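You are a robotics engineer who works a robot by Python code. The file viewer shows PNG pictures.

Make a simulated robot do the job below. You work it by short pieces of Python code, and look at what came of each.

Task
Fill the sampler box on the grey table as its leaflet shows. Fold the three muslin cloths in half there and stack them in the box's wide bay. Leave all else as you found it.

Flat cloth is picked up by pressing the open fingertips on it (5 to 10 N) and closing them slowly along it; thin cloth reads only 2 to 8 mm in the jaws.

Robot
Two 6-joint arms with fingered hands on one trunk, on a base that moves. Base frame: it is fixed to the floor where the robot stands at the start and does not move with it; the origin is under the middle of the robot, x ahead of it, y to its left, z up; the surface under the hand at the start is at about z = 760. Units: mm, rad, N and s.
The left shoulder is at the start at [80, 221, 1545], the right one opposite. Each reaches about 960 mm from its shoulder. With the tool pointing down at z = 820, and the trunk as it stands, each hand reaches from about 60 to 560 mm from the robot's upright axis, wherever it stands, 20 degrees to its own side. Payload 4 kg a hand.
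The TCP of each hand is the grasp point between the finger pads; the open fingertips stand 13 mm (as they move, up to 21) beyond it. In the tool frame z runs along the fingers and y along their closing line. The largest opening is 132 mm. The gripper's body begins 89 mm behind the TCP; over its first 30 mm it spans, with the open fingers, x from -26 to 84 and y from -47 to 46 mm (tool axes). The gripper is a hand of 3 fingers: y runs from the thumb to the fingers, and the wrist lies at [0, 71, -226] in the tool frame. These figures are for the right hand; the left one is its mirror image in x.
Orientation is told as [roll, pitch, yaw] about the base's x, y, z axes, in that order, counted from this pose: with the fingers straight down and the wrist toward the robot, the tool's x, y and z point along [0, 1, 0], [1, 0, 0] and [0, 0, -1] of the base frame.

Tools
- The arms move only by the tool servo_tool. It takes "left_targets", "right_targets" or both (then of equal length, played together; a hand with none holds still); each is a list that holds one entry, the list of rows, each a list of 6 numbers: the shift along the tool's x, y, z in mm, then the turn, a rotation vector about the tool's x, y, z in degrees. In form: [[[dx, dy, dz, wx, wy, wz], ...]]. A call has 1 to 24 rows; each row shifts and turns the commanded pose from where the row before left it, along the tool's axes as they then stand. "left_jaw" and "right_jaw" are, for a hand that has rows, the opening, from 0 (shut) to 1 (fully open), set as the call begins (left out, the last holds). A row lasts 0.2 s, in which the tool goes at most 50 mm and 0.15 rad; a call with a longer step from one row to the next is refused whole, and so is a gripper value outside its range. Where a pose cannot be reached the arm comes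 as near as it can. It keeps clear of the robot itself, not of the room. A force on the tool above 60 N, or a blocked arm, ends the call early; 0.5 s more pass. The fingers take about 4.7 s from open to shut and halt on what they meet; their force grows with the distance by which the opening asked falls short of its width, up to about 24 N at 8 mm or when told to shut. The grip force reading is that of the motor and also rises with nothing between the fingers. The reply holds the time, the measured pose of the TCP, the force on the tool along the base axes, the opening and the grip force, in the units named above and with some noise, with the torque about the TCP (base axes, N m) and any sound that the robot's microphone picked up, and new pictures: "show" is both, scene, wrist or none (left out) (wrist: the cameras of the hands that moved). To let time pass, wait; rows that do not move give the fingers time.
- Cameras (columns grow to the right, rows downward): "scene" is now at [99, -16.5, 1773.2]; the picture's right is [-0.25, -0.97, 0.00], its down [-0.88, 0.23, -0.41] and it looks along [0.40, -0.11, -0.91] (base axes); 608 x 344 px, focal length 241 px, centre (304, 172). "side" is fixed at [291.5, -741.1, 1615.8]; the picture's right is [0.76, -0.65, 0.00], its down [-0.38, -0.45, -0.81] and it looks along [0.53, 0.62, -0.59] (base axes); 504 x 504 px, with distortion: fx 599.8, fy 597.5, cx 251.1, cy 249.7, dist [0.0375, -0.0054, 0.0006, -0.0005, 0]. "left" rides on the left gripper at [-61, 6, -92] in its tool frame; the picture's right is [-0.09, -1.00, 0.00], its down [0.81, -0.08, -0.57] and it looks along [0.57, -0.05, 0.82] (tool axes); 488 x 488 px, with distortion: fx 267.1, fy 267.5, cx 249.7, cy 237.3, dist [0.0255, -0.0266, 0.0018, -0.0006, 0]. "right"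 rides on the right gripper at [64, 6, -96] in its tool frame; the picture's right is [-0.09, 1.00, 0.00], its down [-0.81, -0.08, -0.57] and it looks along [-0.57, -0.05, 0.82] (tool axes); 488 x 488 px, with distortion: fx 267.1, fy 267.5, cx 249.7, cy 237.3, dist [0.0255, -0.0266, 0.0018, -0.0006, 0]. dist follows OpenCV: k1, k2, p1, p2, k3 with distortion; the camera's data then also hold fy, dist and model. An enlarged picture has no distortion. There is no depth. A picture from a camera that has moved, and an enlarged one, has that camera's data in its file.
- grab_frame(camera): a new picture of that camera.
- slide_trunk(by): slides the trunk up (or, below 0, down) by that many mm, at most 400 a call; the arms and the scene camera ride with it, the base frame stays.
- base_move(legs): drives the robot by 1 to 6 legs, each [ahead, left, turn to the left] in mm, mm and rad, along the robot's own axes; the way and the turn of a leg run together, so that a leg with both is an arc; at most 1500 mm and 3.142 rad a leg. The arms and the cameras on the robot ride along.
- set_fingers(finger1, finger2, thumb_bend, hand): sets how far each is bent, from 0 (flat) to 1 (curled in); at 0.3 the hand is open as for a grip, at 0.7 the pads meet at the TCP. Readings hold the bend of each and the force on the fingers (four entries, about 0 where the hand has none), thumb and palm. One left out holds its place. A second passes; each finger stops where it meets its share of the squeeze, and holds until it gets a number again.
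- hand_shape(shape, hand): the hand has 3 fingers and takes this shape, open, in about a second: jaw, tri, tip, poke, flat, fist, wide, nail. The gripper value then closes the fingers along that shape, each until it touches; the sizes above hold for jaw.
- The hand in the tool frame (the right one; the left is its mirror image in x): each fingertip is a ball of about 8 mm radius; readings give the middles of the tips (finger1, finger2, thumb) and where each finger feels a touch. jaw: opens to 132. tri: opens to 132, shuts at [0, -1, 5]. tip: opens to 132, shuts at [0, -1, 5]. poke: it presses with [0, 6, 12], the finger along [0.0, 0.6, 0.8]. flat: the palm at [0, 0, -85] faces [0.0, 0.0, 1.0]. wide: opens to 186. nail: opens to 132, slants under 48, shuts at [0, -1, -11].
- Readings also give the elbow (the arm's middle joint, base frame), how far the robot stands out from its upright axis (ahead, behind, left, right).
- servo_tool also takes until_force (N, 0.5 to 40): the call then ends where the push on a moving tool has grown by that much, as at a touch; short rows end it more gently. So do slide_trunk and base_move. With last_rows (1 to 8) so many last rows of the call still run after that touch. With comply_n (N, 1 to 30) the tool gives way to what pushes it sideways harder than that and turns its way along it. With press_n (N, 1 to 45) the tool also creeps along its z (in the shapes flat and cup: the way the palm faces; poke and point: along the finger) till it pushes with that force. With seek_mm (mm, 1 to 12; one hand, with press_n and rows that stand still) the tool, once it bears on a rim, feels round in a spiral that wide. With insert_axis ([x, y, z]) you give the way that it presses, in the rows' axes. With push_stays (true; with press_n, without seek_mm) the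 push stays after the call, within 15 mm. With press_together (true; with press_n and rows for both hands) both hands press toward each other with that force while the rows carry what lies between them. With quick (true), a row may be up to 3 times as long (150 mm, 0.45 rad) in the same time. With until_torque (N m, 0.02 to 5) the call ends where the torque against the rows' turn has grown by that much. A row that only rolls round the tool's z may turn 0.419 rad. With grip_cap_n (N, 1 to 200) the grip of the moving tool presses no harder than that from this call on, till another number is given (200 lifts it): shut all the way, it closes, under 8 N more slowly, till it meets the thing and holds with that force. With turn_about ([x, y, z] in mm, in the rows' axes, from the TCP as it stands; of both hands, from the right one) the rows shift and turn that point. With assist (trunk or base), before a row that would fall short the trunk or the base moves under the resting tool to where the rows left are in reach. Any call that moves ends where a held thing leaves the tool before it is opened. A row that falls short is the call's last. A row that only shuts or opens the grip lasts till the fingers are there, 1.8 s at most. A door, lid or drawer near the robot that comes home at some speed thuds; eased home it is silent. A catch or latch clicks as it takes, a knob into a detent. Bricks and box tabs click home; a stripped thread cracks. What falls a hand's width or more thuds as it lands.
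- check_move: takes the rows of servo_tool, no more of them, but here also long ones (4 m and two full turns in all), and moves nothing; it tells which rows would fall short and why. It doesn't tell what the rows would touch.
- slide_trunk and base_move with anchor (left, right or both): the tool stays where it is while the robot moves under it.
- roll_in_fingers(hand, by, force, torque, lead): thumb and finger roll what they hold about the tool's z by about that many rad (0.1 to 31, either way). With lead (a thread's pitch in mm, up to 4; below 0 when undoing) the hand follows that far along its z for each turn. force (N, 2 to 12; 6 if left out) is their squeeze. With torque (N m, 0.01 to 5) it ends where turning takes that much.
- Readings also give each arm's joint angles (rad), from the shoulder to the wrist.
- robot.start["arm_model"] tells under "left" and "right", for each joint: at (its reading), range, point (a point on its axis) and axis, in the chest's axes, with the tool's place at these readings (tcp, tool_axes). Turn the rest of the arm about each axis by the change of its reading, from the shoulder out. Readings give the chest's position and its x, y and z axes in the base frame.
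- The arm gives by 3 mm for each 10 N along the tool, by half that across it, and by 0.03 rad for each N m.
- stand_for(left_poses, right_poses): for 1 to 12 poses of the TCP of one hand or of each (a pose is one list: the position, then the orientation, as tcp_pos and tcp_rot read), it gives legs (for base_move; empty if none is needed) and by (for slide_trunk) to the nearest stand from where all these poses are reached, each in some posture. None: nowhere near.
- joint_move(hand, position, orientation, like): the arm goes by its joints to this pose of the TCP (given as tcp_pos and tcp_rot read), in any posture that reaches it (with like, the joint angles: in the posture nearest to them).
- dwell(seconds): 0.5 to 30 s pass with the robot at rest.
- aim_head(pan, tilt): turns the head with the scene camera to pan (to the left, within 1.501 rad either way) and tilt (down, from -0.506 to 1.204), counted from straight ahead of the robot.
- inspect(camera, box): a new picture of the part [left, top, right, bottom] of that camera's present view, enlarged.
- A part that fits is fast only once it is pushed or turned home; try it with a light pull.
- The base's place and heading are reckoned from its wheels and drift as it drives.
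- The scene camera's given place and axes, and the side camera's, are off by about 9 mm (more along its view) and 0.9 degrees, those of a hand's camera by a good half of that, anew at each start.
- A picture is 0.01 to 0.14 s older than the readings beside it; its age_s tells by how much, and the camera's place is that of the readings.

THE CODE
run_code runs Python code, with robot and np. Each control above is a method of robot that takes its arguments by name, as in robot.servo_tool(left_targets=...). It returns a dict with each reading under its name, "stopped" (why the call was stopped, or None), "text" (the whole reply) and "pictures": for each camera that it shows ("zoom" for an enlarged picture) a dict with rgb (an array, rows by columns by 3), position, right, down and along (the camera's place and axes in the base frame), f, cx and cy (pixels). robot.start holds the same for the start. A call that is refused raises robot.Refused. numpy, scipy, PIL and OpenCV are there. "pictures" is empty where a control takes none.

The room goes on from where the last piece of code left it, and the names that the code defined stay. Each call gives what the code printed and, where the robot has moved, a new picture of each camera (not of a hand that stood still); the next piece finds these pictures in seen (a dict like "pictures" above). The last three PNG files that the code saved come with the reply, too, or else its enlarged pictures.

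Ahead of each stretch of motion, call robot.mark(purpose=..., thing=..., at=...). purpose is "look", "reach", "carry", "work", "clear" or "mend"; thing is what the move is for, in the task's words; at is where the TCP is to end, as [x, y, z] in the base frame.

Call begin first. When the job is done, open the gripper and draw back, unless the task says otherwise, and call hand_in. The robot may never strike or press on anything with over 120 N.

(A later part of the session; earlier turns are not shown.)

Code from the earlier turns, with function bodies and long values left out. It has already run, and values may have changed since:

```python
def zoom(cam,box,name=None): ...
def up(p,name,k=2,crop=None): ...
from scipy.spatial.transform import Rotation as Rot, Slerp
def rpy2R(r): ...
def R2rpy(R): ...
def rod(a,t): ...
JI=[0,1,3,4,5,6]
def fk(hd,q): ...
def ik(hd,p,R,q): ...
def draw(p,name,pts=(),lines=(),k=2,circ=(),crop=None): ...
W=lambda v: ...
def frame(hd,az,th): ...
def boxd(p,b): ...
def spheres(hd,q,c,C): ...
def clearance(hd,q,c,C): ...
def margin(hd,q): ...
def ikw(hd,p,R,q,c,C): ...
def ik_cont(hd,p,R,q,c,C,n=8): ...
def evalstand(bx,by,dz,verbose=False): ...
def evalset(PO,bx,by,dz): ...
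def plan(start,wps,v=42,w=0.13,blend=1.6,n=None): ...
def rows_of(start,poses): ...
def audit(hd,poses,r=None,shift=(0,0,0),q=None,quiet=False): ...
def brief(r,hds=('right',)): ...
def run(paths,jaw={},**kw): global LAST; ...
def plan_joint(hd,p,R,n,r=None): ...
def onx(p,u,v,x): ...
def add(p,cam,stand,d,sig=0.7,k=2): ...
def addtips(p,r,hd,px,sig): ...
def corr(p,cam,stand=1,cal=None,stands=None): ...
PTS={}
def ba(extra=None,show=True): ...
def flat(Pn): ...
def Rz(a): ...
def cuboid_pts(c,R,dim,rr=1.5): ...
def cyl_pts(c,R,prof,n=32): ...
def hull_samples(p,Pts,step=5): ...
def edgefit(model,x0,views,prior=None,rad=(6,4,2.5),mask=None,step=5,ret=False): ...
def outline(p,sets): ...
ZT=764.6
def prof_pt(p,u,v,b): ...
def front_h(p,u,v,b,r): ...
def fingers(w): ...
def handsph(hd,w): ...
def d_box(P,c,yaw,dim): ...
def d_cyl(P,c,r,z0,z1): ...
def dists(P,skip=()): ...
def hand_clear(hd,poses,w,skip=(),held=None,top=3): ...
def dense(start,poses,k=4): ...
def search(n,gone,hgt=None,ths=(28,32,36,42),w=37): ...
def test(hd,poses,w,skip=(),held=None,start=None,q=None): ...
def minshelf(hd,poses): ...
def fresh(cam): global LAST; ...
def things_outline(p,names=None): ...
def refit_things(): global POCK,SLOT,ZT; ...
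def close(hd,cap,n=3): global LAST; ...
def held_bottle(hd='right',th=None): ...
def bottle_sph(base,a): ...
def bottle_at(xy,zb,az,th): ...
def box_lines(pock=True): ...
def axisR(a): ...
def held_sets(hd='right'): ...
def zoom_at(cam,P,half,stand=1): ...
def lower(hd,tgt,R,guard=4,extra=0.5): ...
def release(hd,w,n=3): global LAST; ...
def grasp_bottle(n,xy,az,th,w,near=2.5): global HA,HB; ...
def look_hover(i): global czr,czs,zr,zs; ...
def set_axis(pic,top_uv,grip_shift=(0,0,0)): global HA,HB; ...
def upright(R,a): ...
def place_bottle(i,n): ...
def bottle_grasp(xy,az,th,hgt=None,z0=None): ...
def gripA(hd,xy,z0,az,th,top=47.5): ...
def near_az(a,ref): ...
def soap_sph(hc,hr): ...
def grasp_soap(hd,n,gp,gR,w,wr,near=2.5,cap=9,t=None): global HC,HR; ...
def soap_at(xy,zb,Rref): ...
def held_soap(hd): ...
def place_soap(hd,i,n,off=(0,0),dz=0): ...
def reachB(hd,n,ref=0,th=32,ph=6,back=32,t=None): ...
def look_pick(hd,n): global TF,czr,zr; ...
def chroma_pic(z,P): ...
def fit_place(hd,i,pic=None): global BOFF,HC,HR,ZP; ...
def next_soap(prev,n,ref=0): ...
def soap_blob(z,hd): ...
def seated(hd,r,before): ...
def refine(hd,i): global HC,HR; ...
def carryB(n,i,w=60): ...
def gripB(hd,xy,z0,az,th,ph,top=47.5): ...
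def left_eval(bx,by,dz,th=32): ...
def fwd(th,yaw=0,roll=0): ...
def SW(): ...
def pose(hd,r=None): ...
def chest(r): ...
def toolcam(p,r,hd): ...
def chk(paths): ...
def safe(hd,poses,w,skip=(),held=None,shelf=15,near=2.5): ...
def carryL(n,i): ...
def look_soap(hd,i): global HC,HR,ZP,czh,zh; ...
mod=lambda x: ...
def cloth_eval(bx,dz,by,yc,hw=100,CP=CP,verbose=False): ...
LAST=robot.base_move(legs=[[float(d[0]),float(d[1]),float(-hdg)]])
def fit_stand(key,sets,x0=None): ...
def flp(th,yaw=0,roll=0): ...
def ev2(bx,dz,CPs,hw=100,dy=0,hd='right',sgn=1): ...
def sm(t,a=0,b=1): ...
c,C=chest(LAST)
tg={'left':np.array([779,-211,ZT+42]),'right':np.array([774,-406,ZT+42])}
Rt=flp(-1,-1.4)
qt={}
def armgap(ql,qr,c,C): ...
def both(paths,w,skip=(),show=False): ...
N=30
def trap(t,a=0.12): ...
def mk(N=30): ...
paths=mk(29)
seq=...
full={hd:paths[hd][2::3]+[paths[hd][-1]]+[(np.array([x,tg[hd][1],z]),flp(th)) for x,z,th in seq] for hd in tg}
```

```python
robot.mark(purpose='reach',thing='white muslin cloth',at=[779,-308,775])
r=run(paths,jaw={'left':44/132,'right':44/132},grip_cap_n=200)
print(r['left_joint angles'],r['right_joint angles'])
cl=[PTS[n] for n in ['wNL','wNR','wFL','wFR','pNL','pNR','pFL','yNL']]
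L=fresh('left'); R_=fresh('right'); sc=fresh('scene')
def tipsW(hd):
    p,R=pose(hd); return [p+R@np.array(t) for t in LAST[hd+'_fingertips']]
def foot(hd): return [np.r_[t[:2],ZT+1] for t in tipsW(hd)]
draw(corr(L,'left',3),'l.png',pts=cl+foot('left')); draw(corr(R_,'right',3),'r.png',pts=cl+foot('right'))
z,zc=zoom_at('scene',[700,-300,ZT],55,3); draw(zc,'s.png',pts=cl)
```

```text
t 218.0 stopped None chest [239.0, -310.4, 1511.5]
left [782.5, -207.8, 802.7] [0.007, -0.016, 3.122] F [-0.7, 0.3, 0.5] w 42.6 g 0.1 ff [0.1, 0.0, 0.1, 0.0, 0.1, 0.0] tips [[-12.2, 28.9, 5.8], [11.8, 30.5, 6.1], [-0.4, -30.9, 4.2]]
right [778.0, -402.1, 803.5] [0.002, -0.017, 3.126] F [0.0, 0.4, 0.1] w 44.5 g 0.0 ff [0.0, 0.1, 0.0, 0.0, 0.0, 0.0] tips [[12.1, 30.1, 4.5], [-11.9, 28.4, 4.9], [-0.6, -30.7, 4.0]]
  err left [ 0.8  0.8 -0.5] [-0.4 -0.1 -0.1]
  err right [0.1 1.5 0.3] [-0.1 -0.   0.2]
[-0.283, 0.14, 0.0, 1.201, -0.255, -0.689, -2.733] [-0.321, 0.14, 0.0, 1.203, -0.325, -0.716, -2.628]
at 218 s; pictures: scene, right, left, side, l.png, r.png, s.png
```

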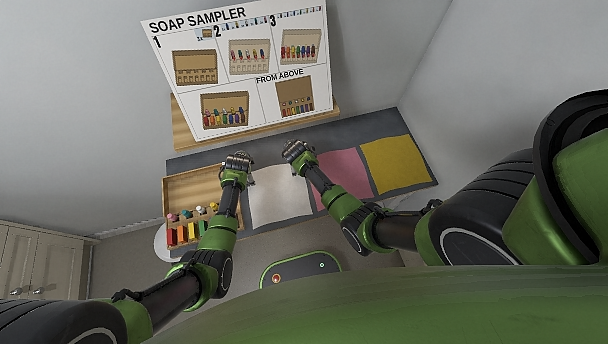

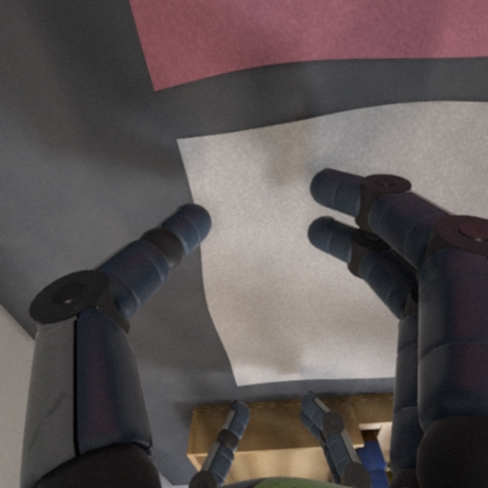

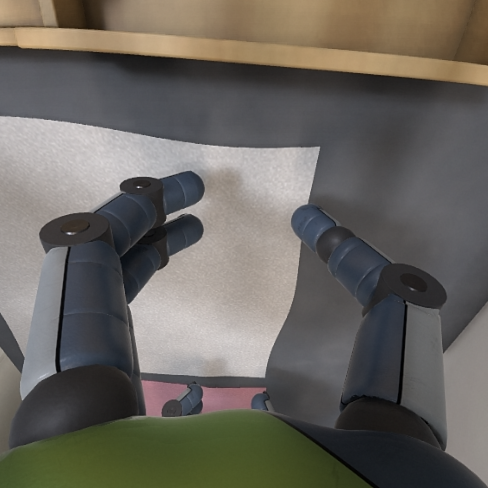

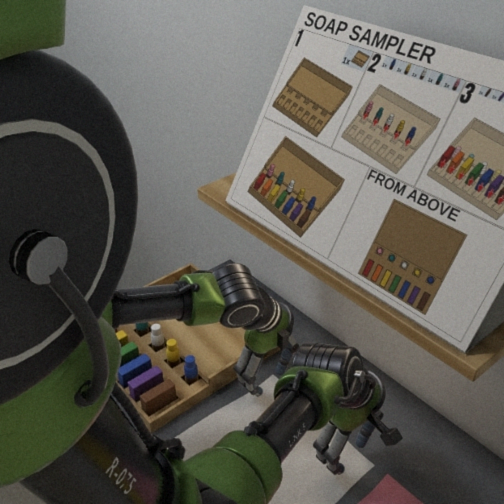

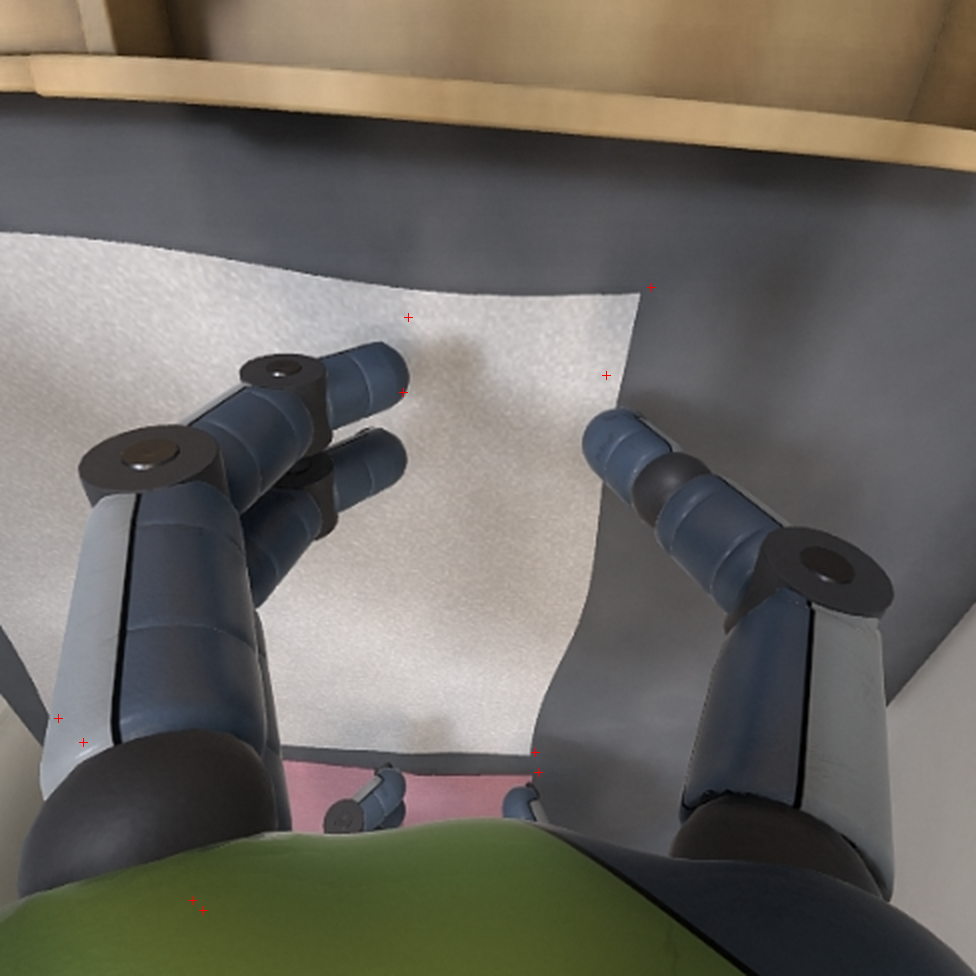

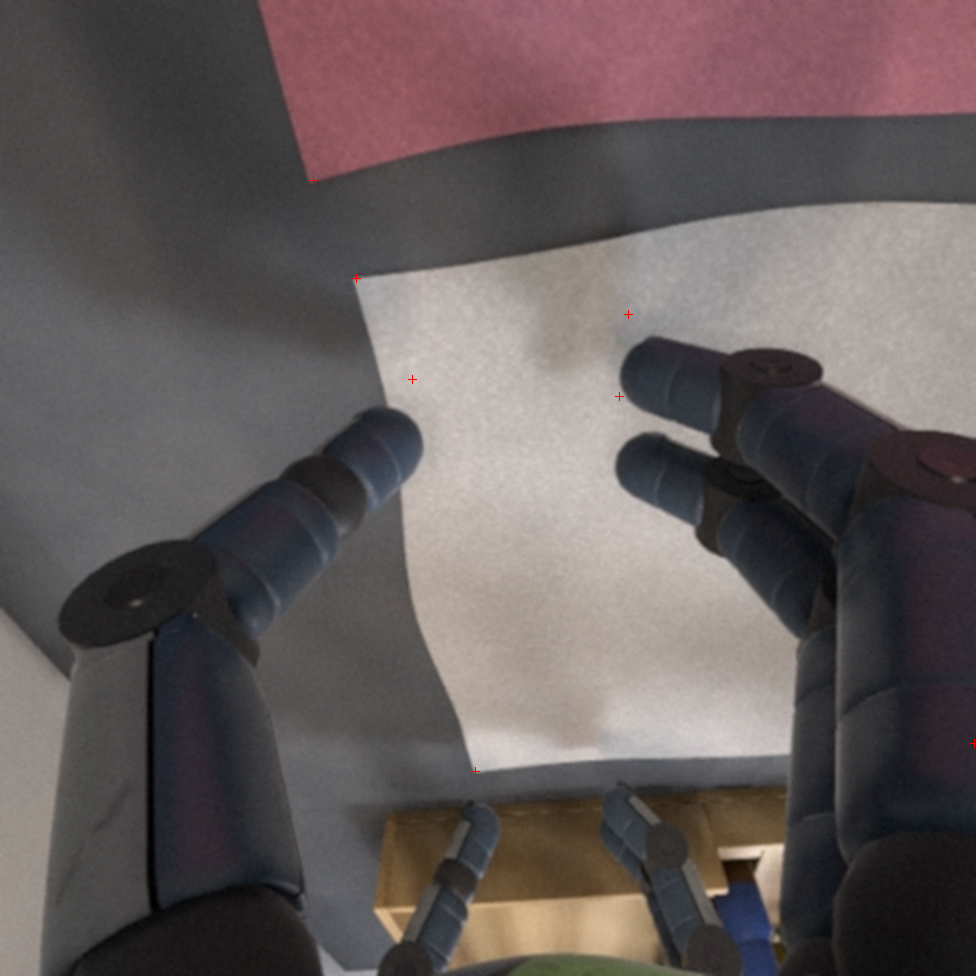

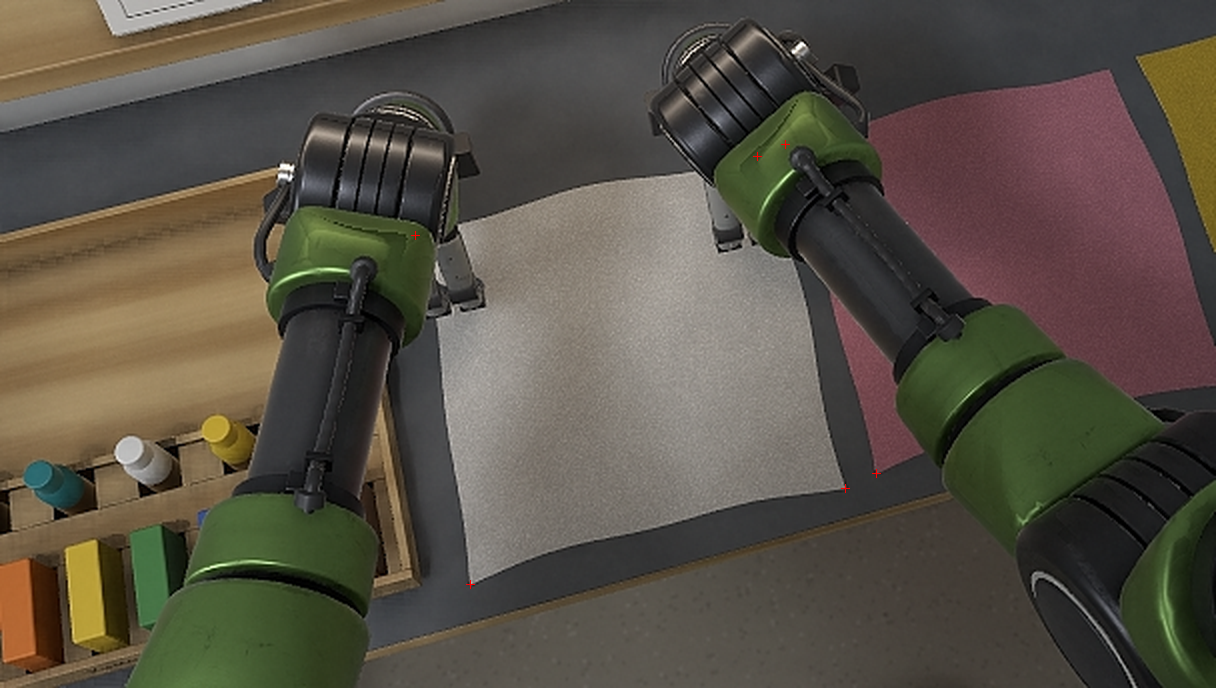

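```python
def both_to(tg,R,**kw):
    n=max(len(plan(pose(hd),[(tg[hd],R)],**kw)) for hd in tg)
    return {hd:plan(pose(hd),[(tg[hd],R)],n=n,**kw) for hd in tg}
def still(hds,n,**kw):
    global LAST
    LAST=robot.servo_tool(**{hd+'_targets':[[[0.]*6]*n] for hd in hds},**kw); brief(LAST,hds); return LAST
HB=('left','right')
tgp={'left':np.array([778.5,-215,ZT+18]),'right':np.array([775,-408,ZT+18])}
ps=both_to(tgp,Rt,v=12,blend=1.0); print(len(ps['left']))
run(ps)
r=still(HB,6,press_n=7)
print(r['text'])
```

```text
4
t 219.4 stopped None chest [239.0, -310.4, 1511.5]
left [781.0, -213.1, 779.9] [-0.002, -0.016, 3.122] F [-0.7, 0.6, 0.4] w 42.6 g 0.0 ff [0.1, 0.0, 0.1, 0.0, 0.0, 0.0] tips [[-12.2, 28.9, 5.8], [11.8, 30.5, 6.1], [-0.4, -30.9, 4.2]]
right [779.0, -405.8, 779.2] [0.002, -0.019, 3.124] F [0.1, 0.2, 0.5] w 44.5 g 0.1 ff [0.0, 0.1, 0.1, 0.0, 0.0, 0.0] tips [[12.1, 30.1, 4.5], [-11.9, 28.4, 4.9], [-0.6, -30.7, 4.0]]
  err left [-0.2 -0.5  0.7] [ 0.1 -0.1 -0.1]
  err right [ 0.1 -0.2 -0. ] [-0.1  0.1  0.1]
t 221.2 stopped None chest [236.8, -310.4, 1511.6]
left [781.7, -212.9, 775.0] [-0.002, -0.01, 3.124] F [-1.7, 1.2, 8.5] w 43.1 g 0.2 ff [0.0, 0.1, 0.1, 0.0, 0.1, 0.0] tips [[-12.2, 30.0, 4.5], [12.0, 30.4, 5.0], [-0.3, -29.9, 4.0]]
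right [779.6, -405.4, 774.7] [0.002, -0.012, 3.126] F [-0.5, -0.1, 6.6] w 42.2 g 0.1 ff [0.1, 0.1, 0.1, 0.1, 4.2, 0.1] tips [[12.1, 30.1, 4.5], [-12.2, 29.7, 4.8], [0.6, -29.7, 4.2]]
  > right_touch: [-, -, [-1.1, -33.7, 14.5]]
time_s: 221.2
left_tcp_pos: [781.7, -212.9, 775.0]
left_tcp_rot: [-0.002, -0.01, 3.124]
left_ft_force: [-1.7, 1.2, 8.5]
left_mean force: [-0.79, 0.64, 5.18]
left_wrist_torque: [-0.1, -0.29, 0.0]
left_gripper_width: 43.1
left_grip_force: 0.2
left_shape: jaw
left_bend: [0.57, 0.57, 0.57]
left_finger forces: [0.0, 0.1, 0.1, 0.0, 0.1, 0.0]
left_fingertips: [[-12.2, 30.0, 4.5], [12.0, 30.4, 5.0], [-0.3, -29.9, 4.0]]
left_joint angles: [-0.3, 0.18, 0.0, 1.056, -0.326, -0.593, -2.649]
left_elbow: [416.0, -120.0, 1150.0]
right_tcp_pos: [779.6, -405.4, 774.7]
right_tcp_rot: [0.002, -0.012, 3.126]
right_ft_force: [-0.5, -0.1, 6.6]
right_mean force: [-0.28, -0.06, 5.04]
right_wrist_torque: [-0.05, -0.02, 0.0]
right_gripper_width: 42.2
right_grip_force: 0.1
right_shape: jaw
right_bend: [0.57, 0.57, 0.57]
right_finger forces: [0.1, 0.1, 0.1, 0.1, 4.2, 0.1]
right_fingertips: [[12.1, 30.1, 4.5], [-12.2, 29.7, 4.8], [0.6, -29.7, 4.2]]
right_touch: [-, -, [-1.1, -33.7, 14.5]]
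right_joint angles: [-0.311, 0.182, 0.0, 1.056, -0.367, -0.609, -2.581]
right_elbow: [415.0, -499.0, 1150.1]
left joints allow a turn about the tool's z of: [0.175, -1.571]
right joints allow a turn about the tool's z of: [1.571, -0.175]
trunk travel left (down, up): [-764.0, 76.0]
robot x, y, heading: [232.2, -310.5, -0.003]
stands out: [620.0, 290.0, 310.0, 310.0]
chest position: [236.8, -310.4, 1511.6]
chest axes: [[1.0, 0.0001, -0.0007], [-0.0001, 1.0, 0.0], [0.0007, 0.0, 1.0]]
head pan, tilt: [-0.258, 1.145]
at 221 s; pictures: scene, right, left, side
```

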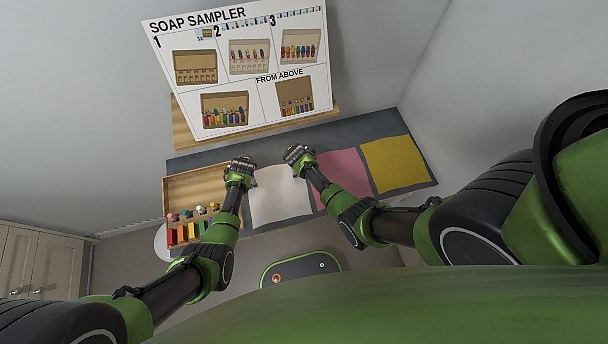

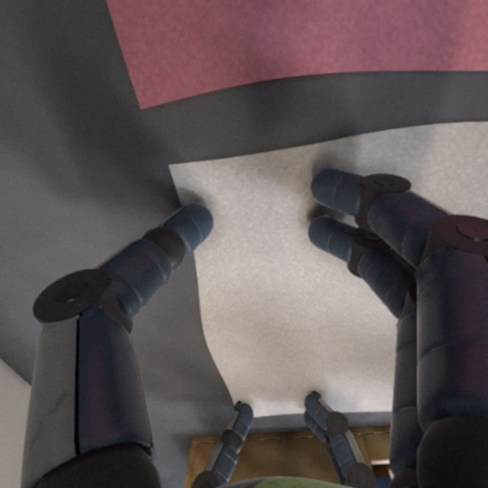

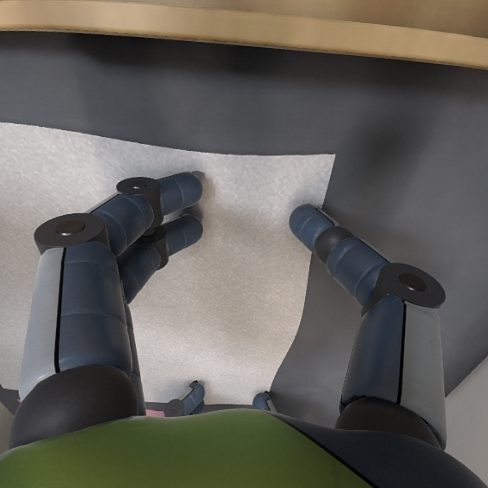

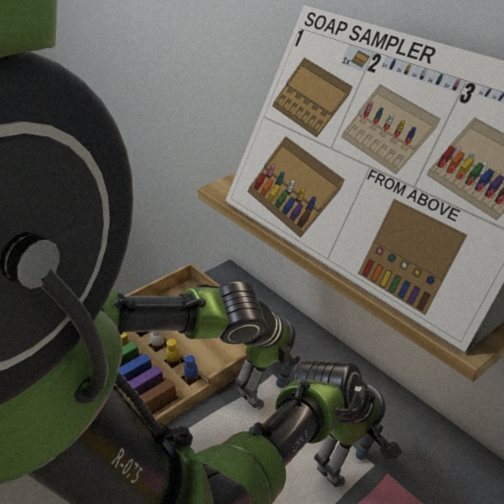

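```python
r=still(HB,10,press_n=7,left_jaw=0.0,right_jaw=0.0)
L=fresh('left'); R_=fresh('right'); up(L,'l.png'); up(R_,'r.png')
z,zc=zoom_at('scene',[700,-300,ZT],55,3); draw(zc,'s.png',pts=cl)
```

```text
t 224.1 stopped stopped in row 1 (left hand): the held thing left the tool; the commanded pose is now the measured one chest [238.3, -310.4, 1511.5]
left [780.5, -212.5, 774.6] [-0.003, -0.017, 3.124] F [-2.0, 0.9, 5.6] w 0.0 g 0.1 ff [0.0, 0.1, 0.1, 0.1, 0.8, 0.1] tips [[-11.9, 0.7, 3.8], [11.7, 2.9, 5.4], [0.4, -12.3, 3.5]]
right [783.8, -404.4, 776.9] [0.0, -0.004, 3.126] F [0.4, 0.2, -0.3] w 0.0 g 23.7 ff [0.0, 0.0, 0.1, 0.1, 0.0, 0.0] tips [[11.6, 10.5, 1.7], [-12.7, -1.4, 4.2], [0.0, 3.6, -1.4]]
  > left_touch: [-, -, [2.9, -14.1, 14.3]]
  > stopped in row 1 (left hand): the held thing left the tool; the commanded pose is now the measured one
at 224 s; pictures: scene, right, left, side, l.png, r.png, s.png
```

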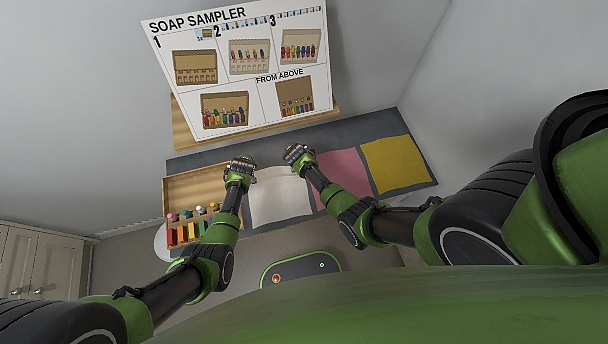

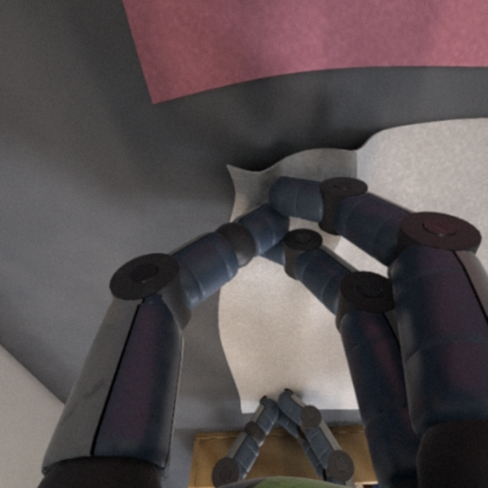

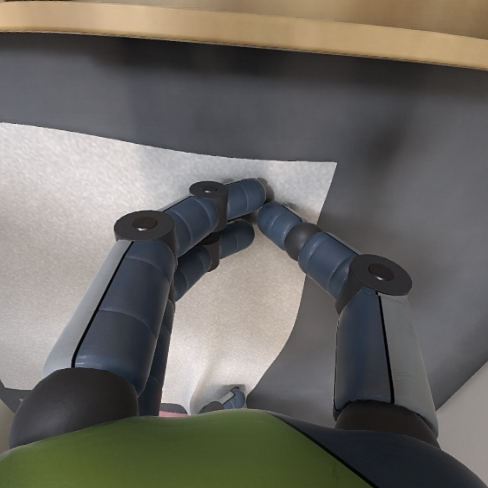

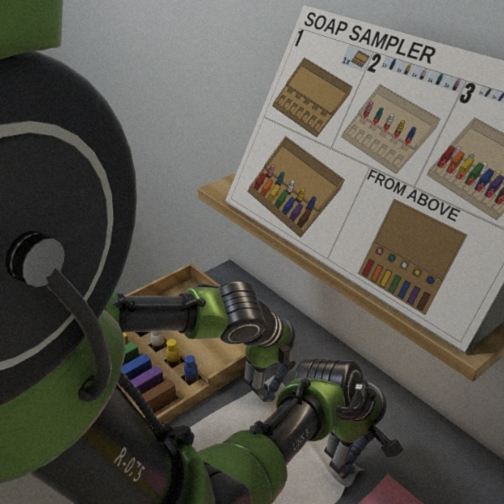

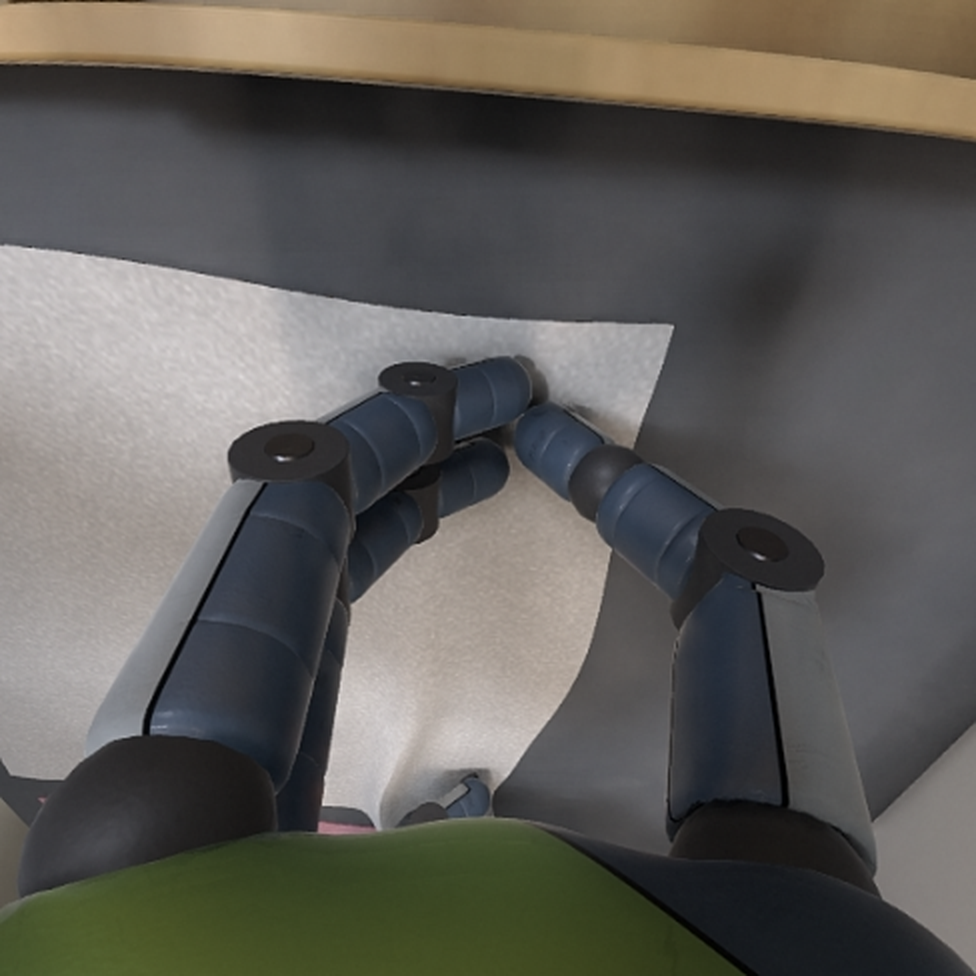

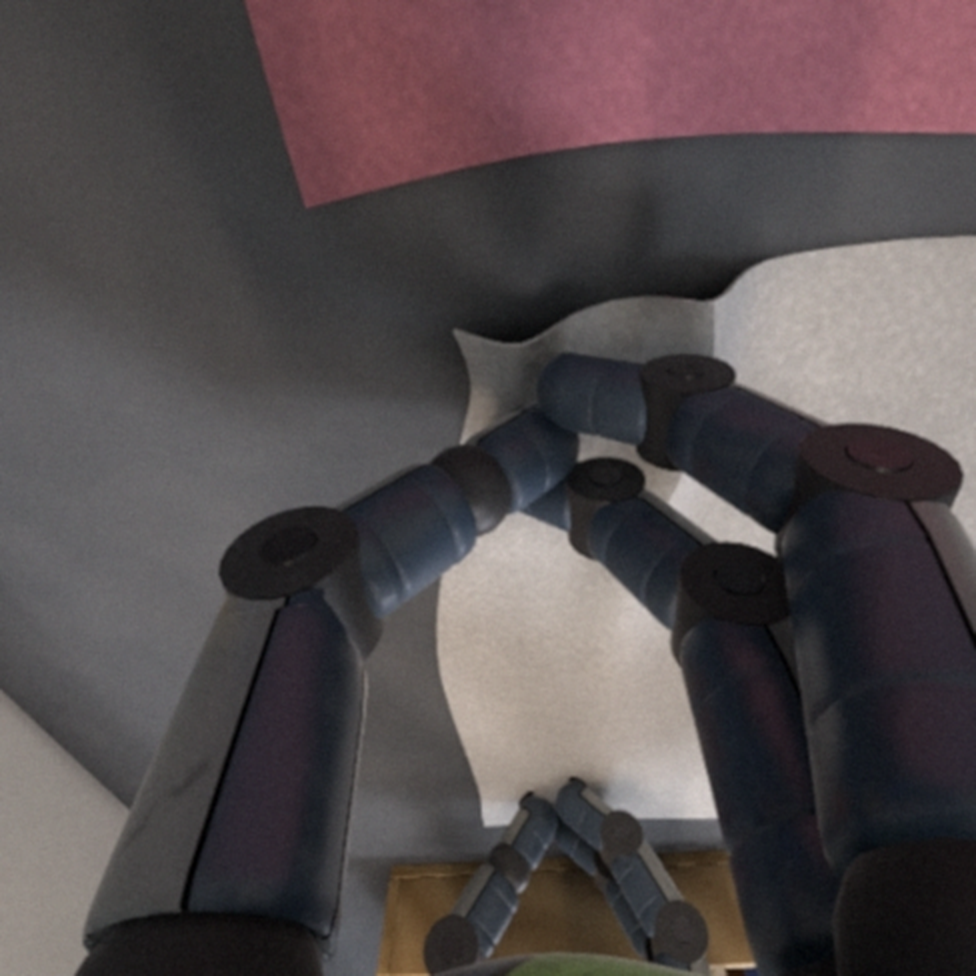

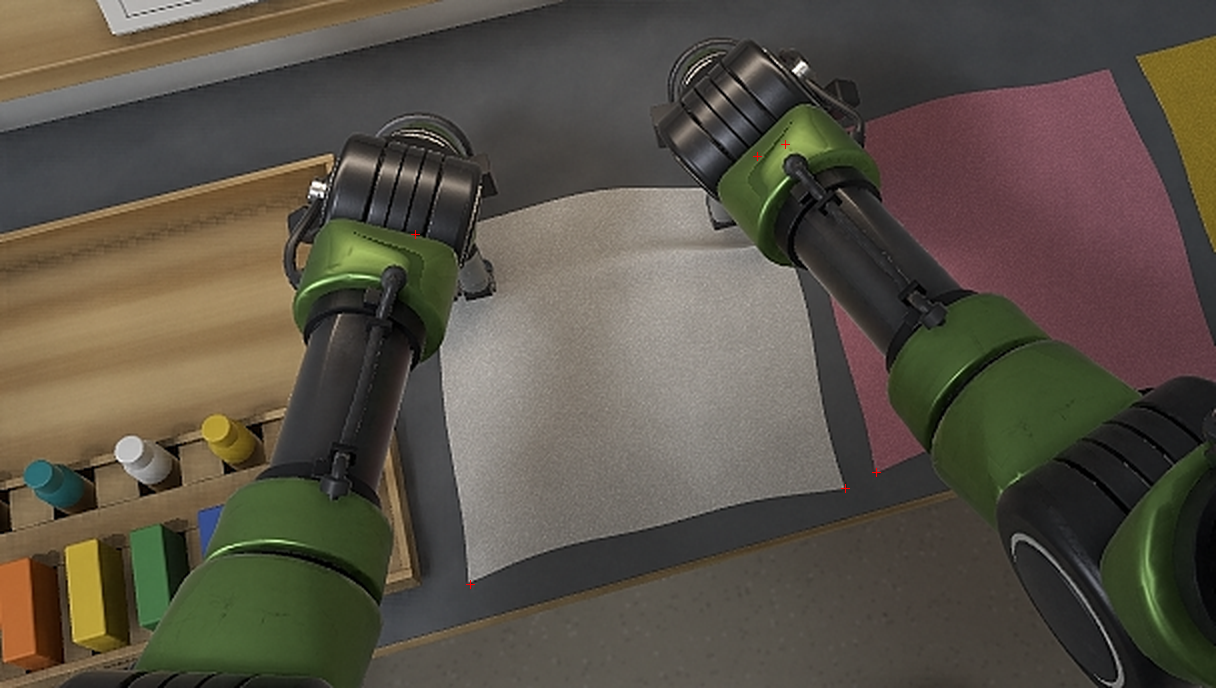

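```python
z=zoom('side',[290,420,390,504]); up(z,'a.png')
z=zoom('right',[190,110,400,320]); up(z,'b.png')
z=zoom('left',[150,340,300,440]); up(z,'c.png')
print(LAST['text'])
```

```text
time_s: 224.1
left_tcp_pos: [780.5, -212.5, 774.6]
left_tcp_rot: [-0.003, -0.017, 3.124]
left_ft_force: [-2.0, 0.9, 5.6]
left_wrist_torque: [-0.11, -0.05, -0.08]
left_gripper_width: 0.0
left_grip_force: 0.1
left_shape: jaw
left_bend: [0.73, 0.72, 0.67]
left_finger forces: [0.0, 0.1, 0.1, 0.1, 0.8, 0.1]
left_fingertips: [[-11.9, 0.7, 3.8], [11.7, 2.9, 5.4], [0.4, -12.3, 3.5]]
left_touch: [-, -, [2.9, -14.1, 14.3]]
left_joint angles: [-0.3, 0.178, 0.0, 1.063, -0.318, -0.6, -2.658]
left_elbow: [414.0, -120.0, 1149.0]
right_tcp_pos: [783.8, -404.4, 776.9]
right_tcp_rot: [0.0, -0.004, 3.126]
right_ft_force: [0.4, 0.2, -0.3]
right_wrist_torque: [-0.04, 0.07, -0.01]
right_gripper_width: 0.0
right_grip_force: 23.7
right_shape: jaw
right_bend: [0.7, 0.73, 0.73]
right_finger forces: [0.0, 0.0, 0.1, 0.1, 0.0, 0.0]
right_fingertips: [[11.6, 10.5, 1.7], [-12.7, -1.4, 4.2], [0.0, 3.6, -1.4]]
right_joint angles: [-0.312, 0.182, 0.0, 1.061, -0.37, -0.607, -2.578]
right_elbow: [416.0, -499.0, 1150.0]
left joints allow a turn about the tool's z of: [0.175, -1.571]
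right joints allow a turn about the tool's z of: [1.571, -0.175]
trunk travel left (down, up): [-764.0, 76.0]
robot x, y, heading: [232.1, -310.5, -0.003]
stands out: [600.0, 290.0, 310.0, 310.0]
chest position: [238.3, -310.4, 1511.5]
chest axes: [[1.0, 0.0001, -0.0018], [-0.0001, 1.0, 0.0], [0.0018, 0.0, 1.0]]
head pan, tilt: [-0.258, 1.145]
stopped in row 1 (left hand): the held thing left the tool; the commanded pose is now the measured one
at 224 s; pictures: a.png, b.png, c.png
```

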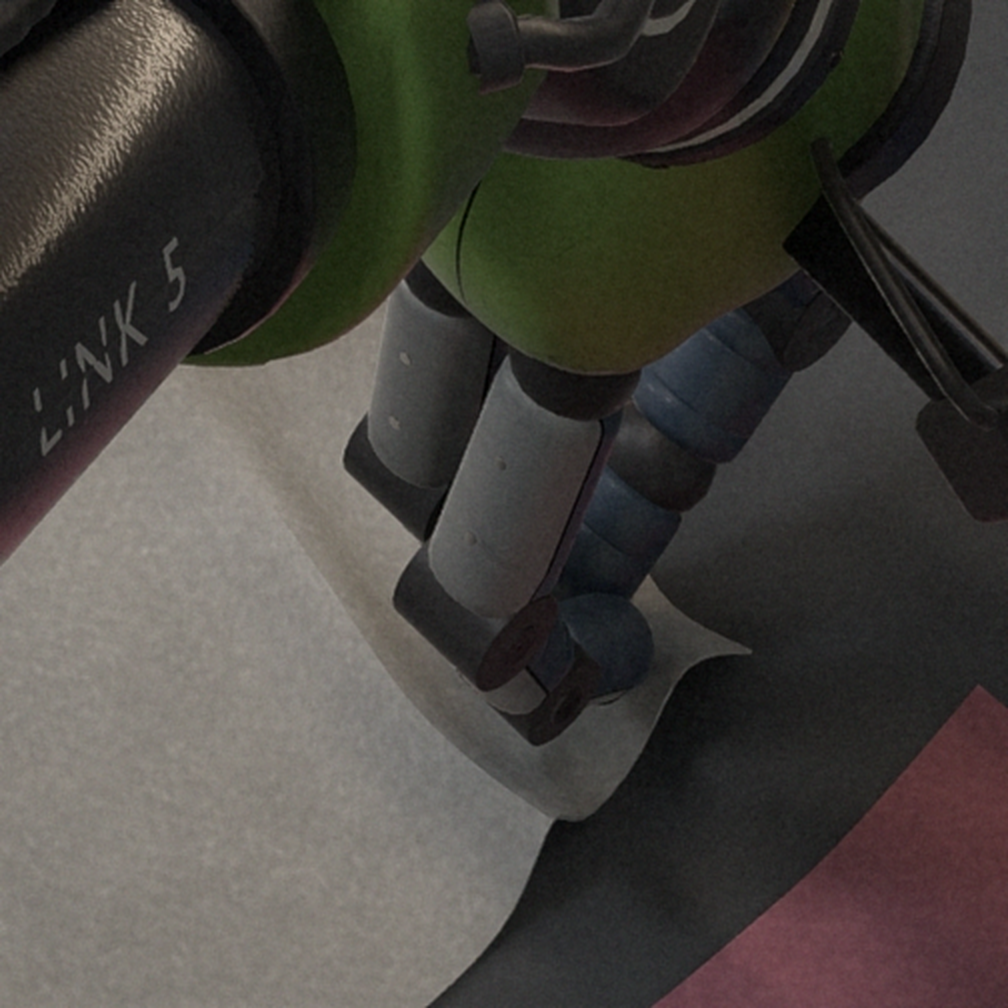

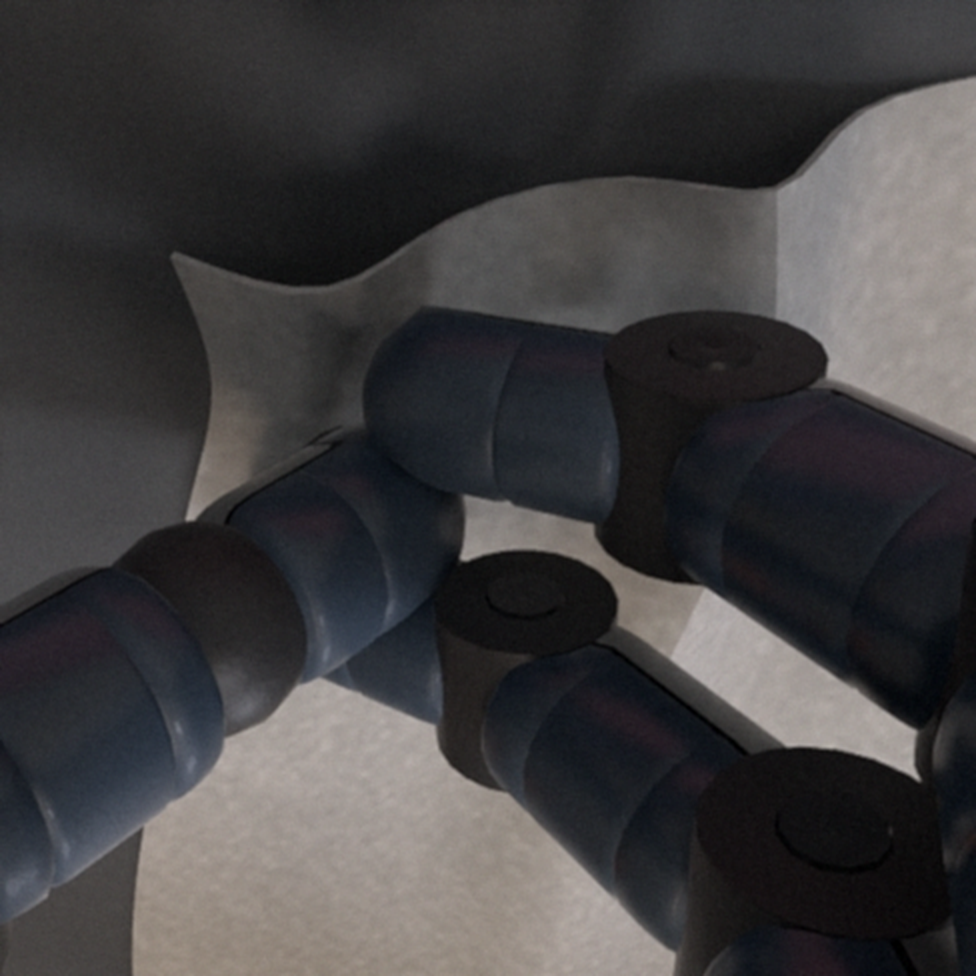

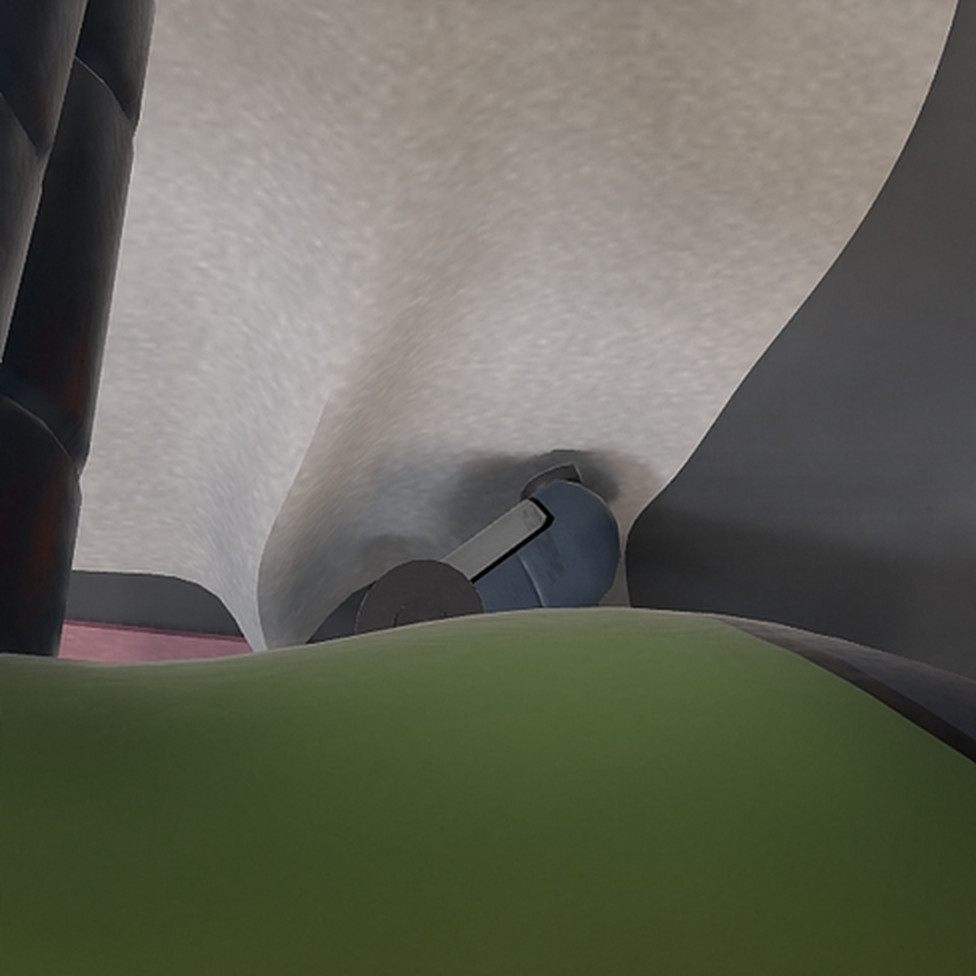

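```python
robot.mark(purpose='mend',thing='white muslin cloth',at=[763,-215,786])
pl=pose('left')[0]; pr=pose('right')[0]
ps={'left':plan(pose('left'),[(pl+[0,0,8],Rt),(np.array([762,-216,ZT+26]),Rt)],v=6,blend=1,n=7),
    'right':plan(pose('right'),[(pr+[-4,0,16],Rt)],v=4,blend=1,n=7)}
run(ps,jaw={'left':76/132})
L=fresh('left'); R_=fresh('right'); draw(corr(L,'left',3),'l.png',pts=cl+foot('left')); up(R_,'r.png')
z=zoom('side',[290,420,390,504]); up(z,'a.png')
```

```text
t 226.1 stopped None chest [239.0, -310.4, 1511.5]
left [764.3, -214.0, 784.6] [-0.003, -0.019, 3.124] F [-0.4, 0.5, 0.2] w 76.6 g 0.2 ff [0.0, 0.1, 0.0, 0.0, 0.0, 0.0] tips [[-11.6, 46.0, 4.4], [11.8, 46.6, 5.0], [0.5, -46.8, 5.4]]
right [780.4, -404.5, 792.6] [-0.002, -0.014, 3.126] F [0.3, 0.7, -0.3] w 7.4 g 0.0 ff [0.1, 0.0, 0.0, 0.0, 0.1, 0.0] tips [[11.8, 9.2, 4.8], [-12.1, 5.6, 5.6], [-0.7, -15.7, 2.4]]
  err left [-0.4 -0.3 -2.6] [0.2 0.1 0. ]
  err right [ 0.6 -0.1 -0.3] [ 0.1 -0.2  0.2]
at 227 s; pictures: scene, right, left, side, l.png, r.png, a.png
```

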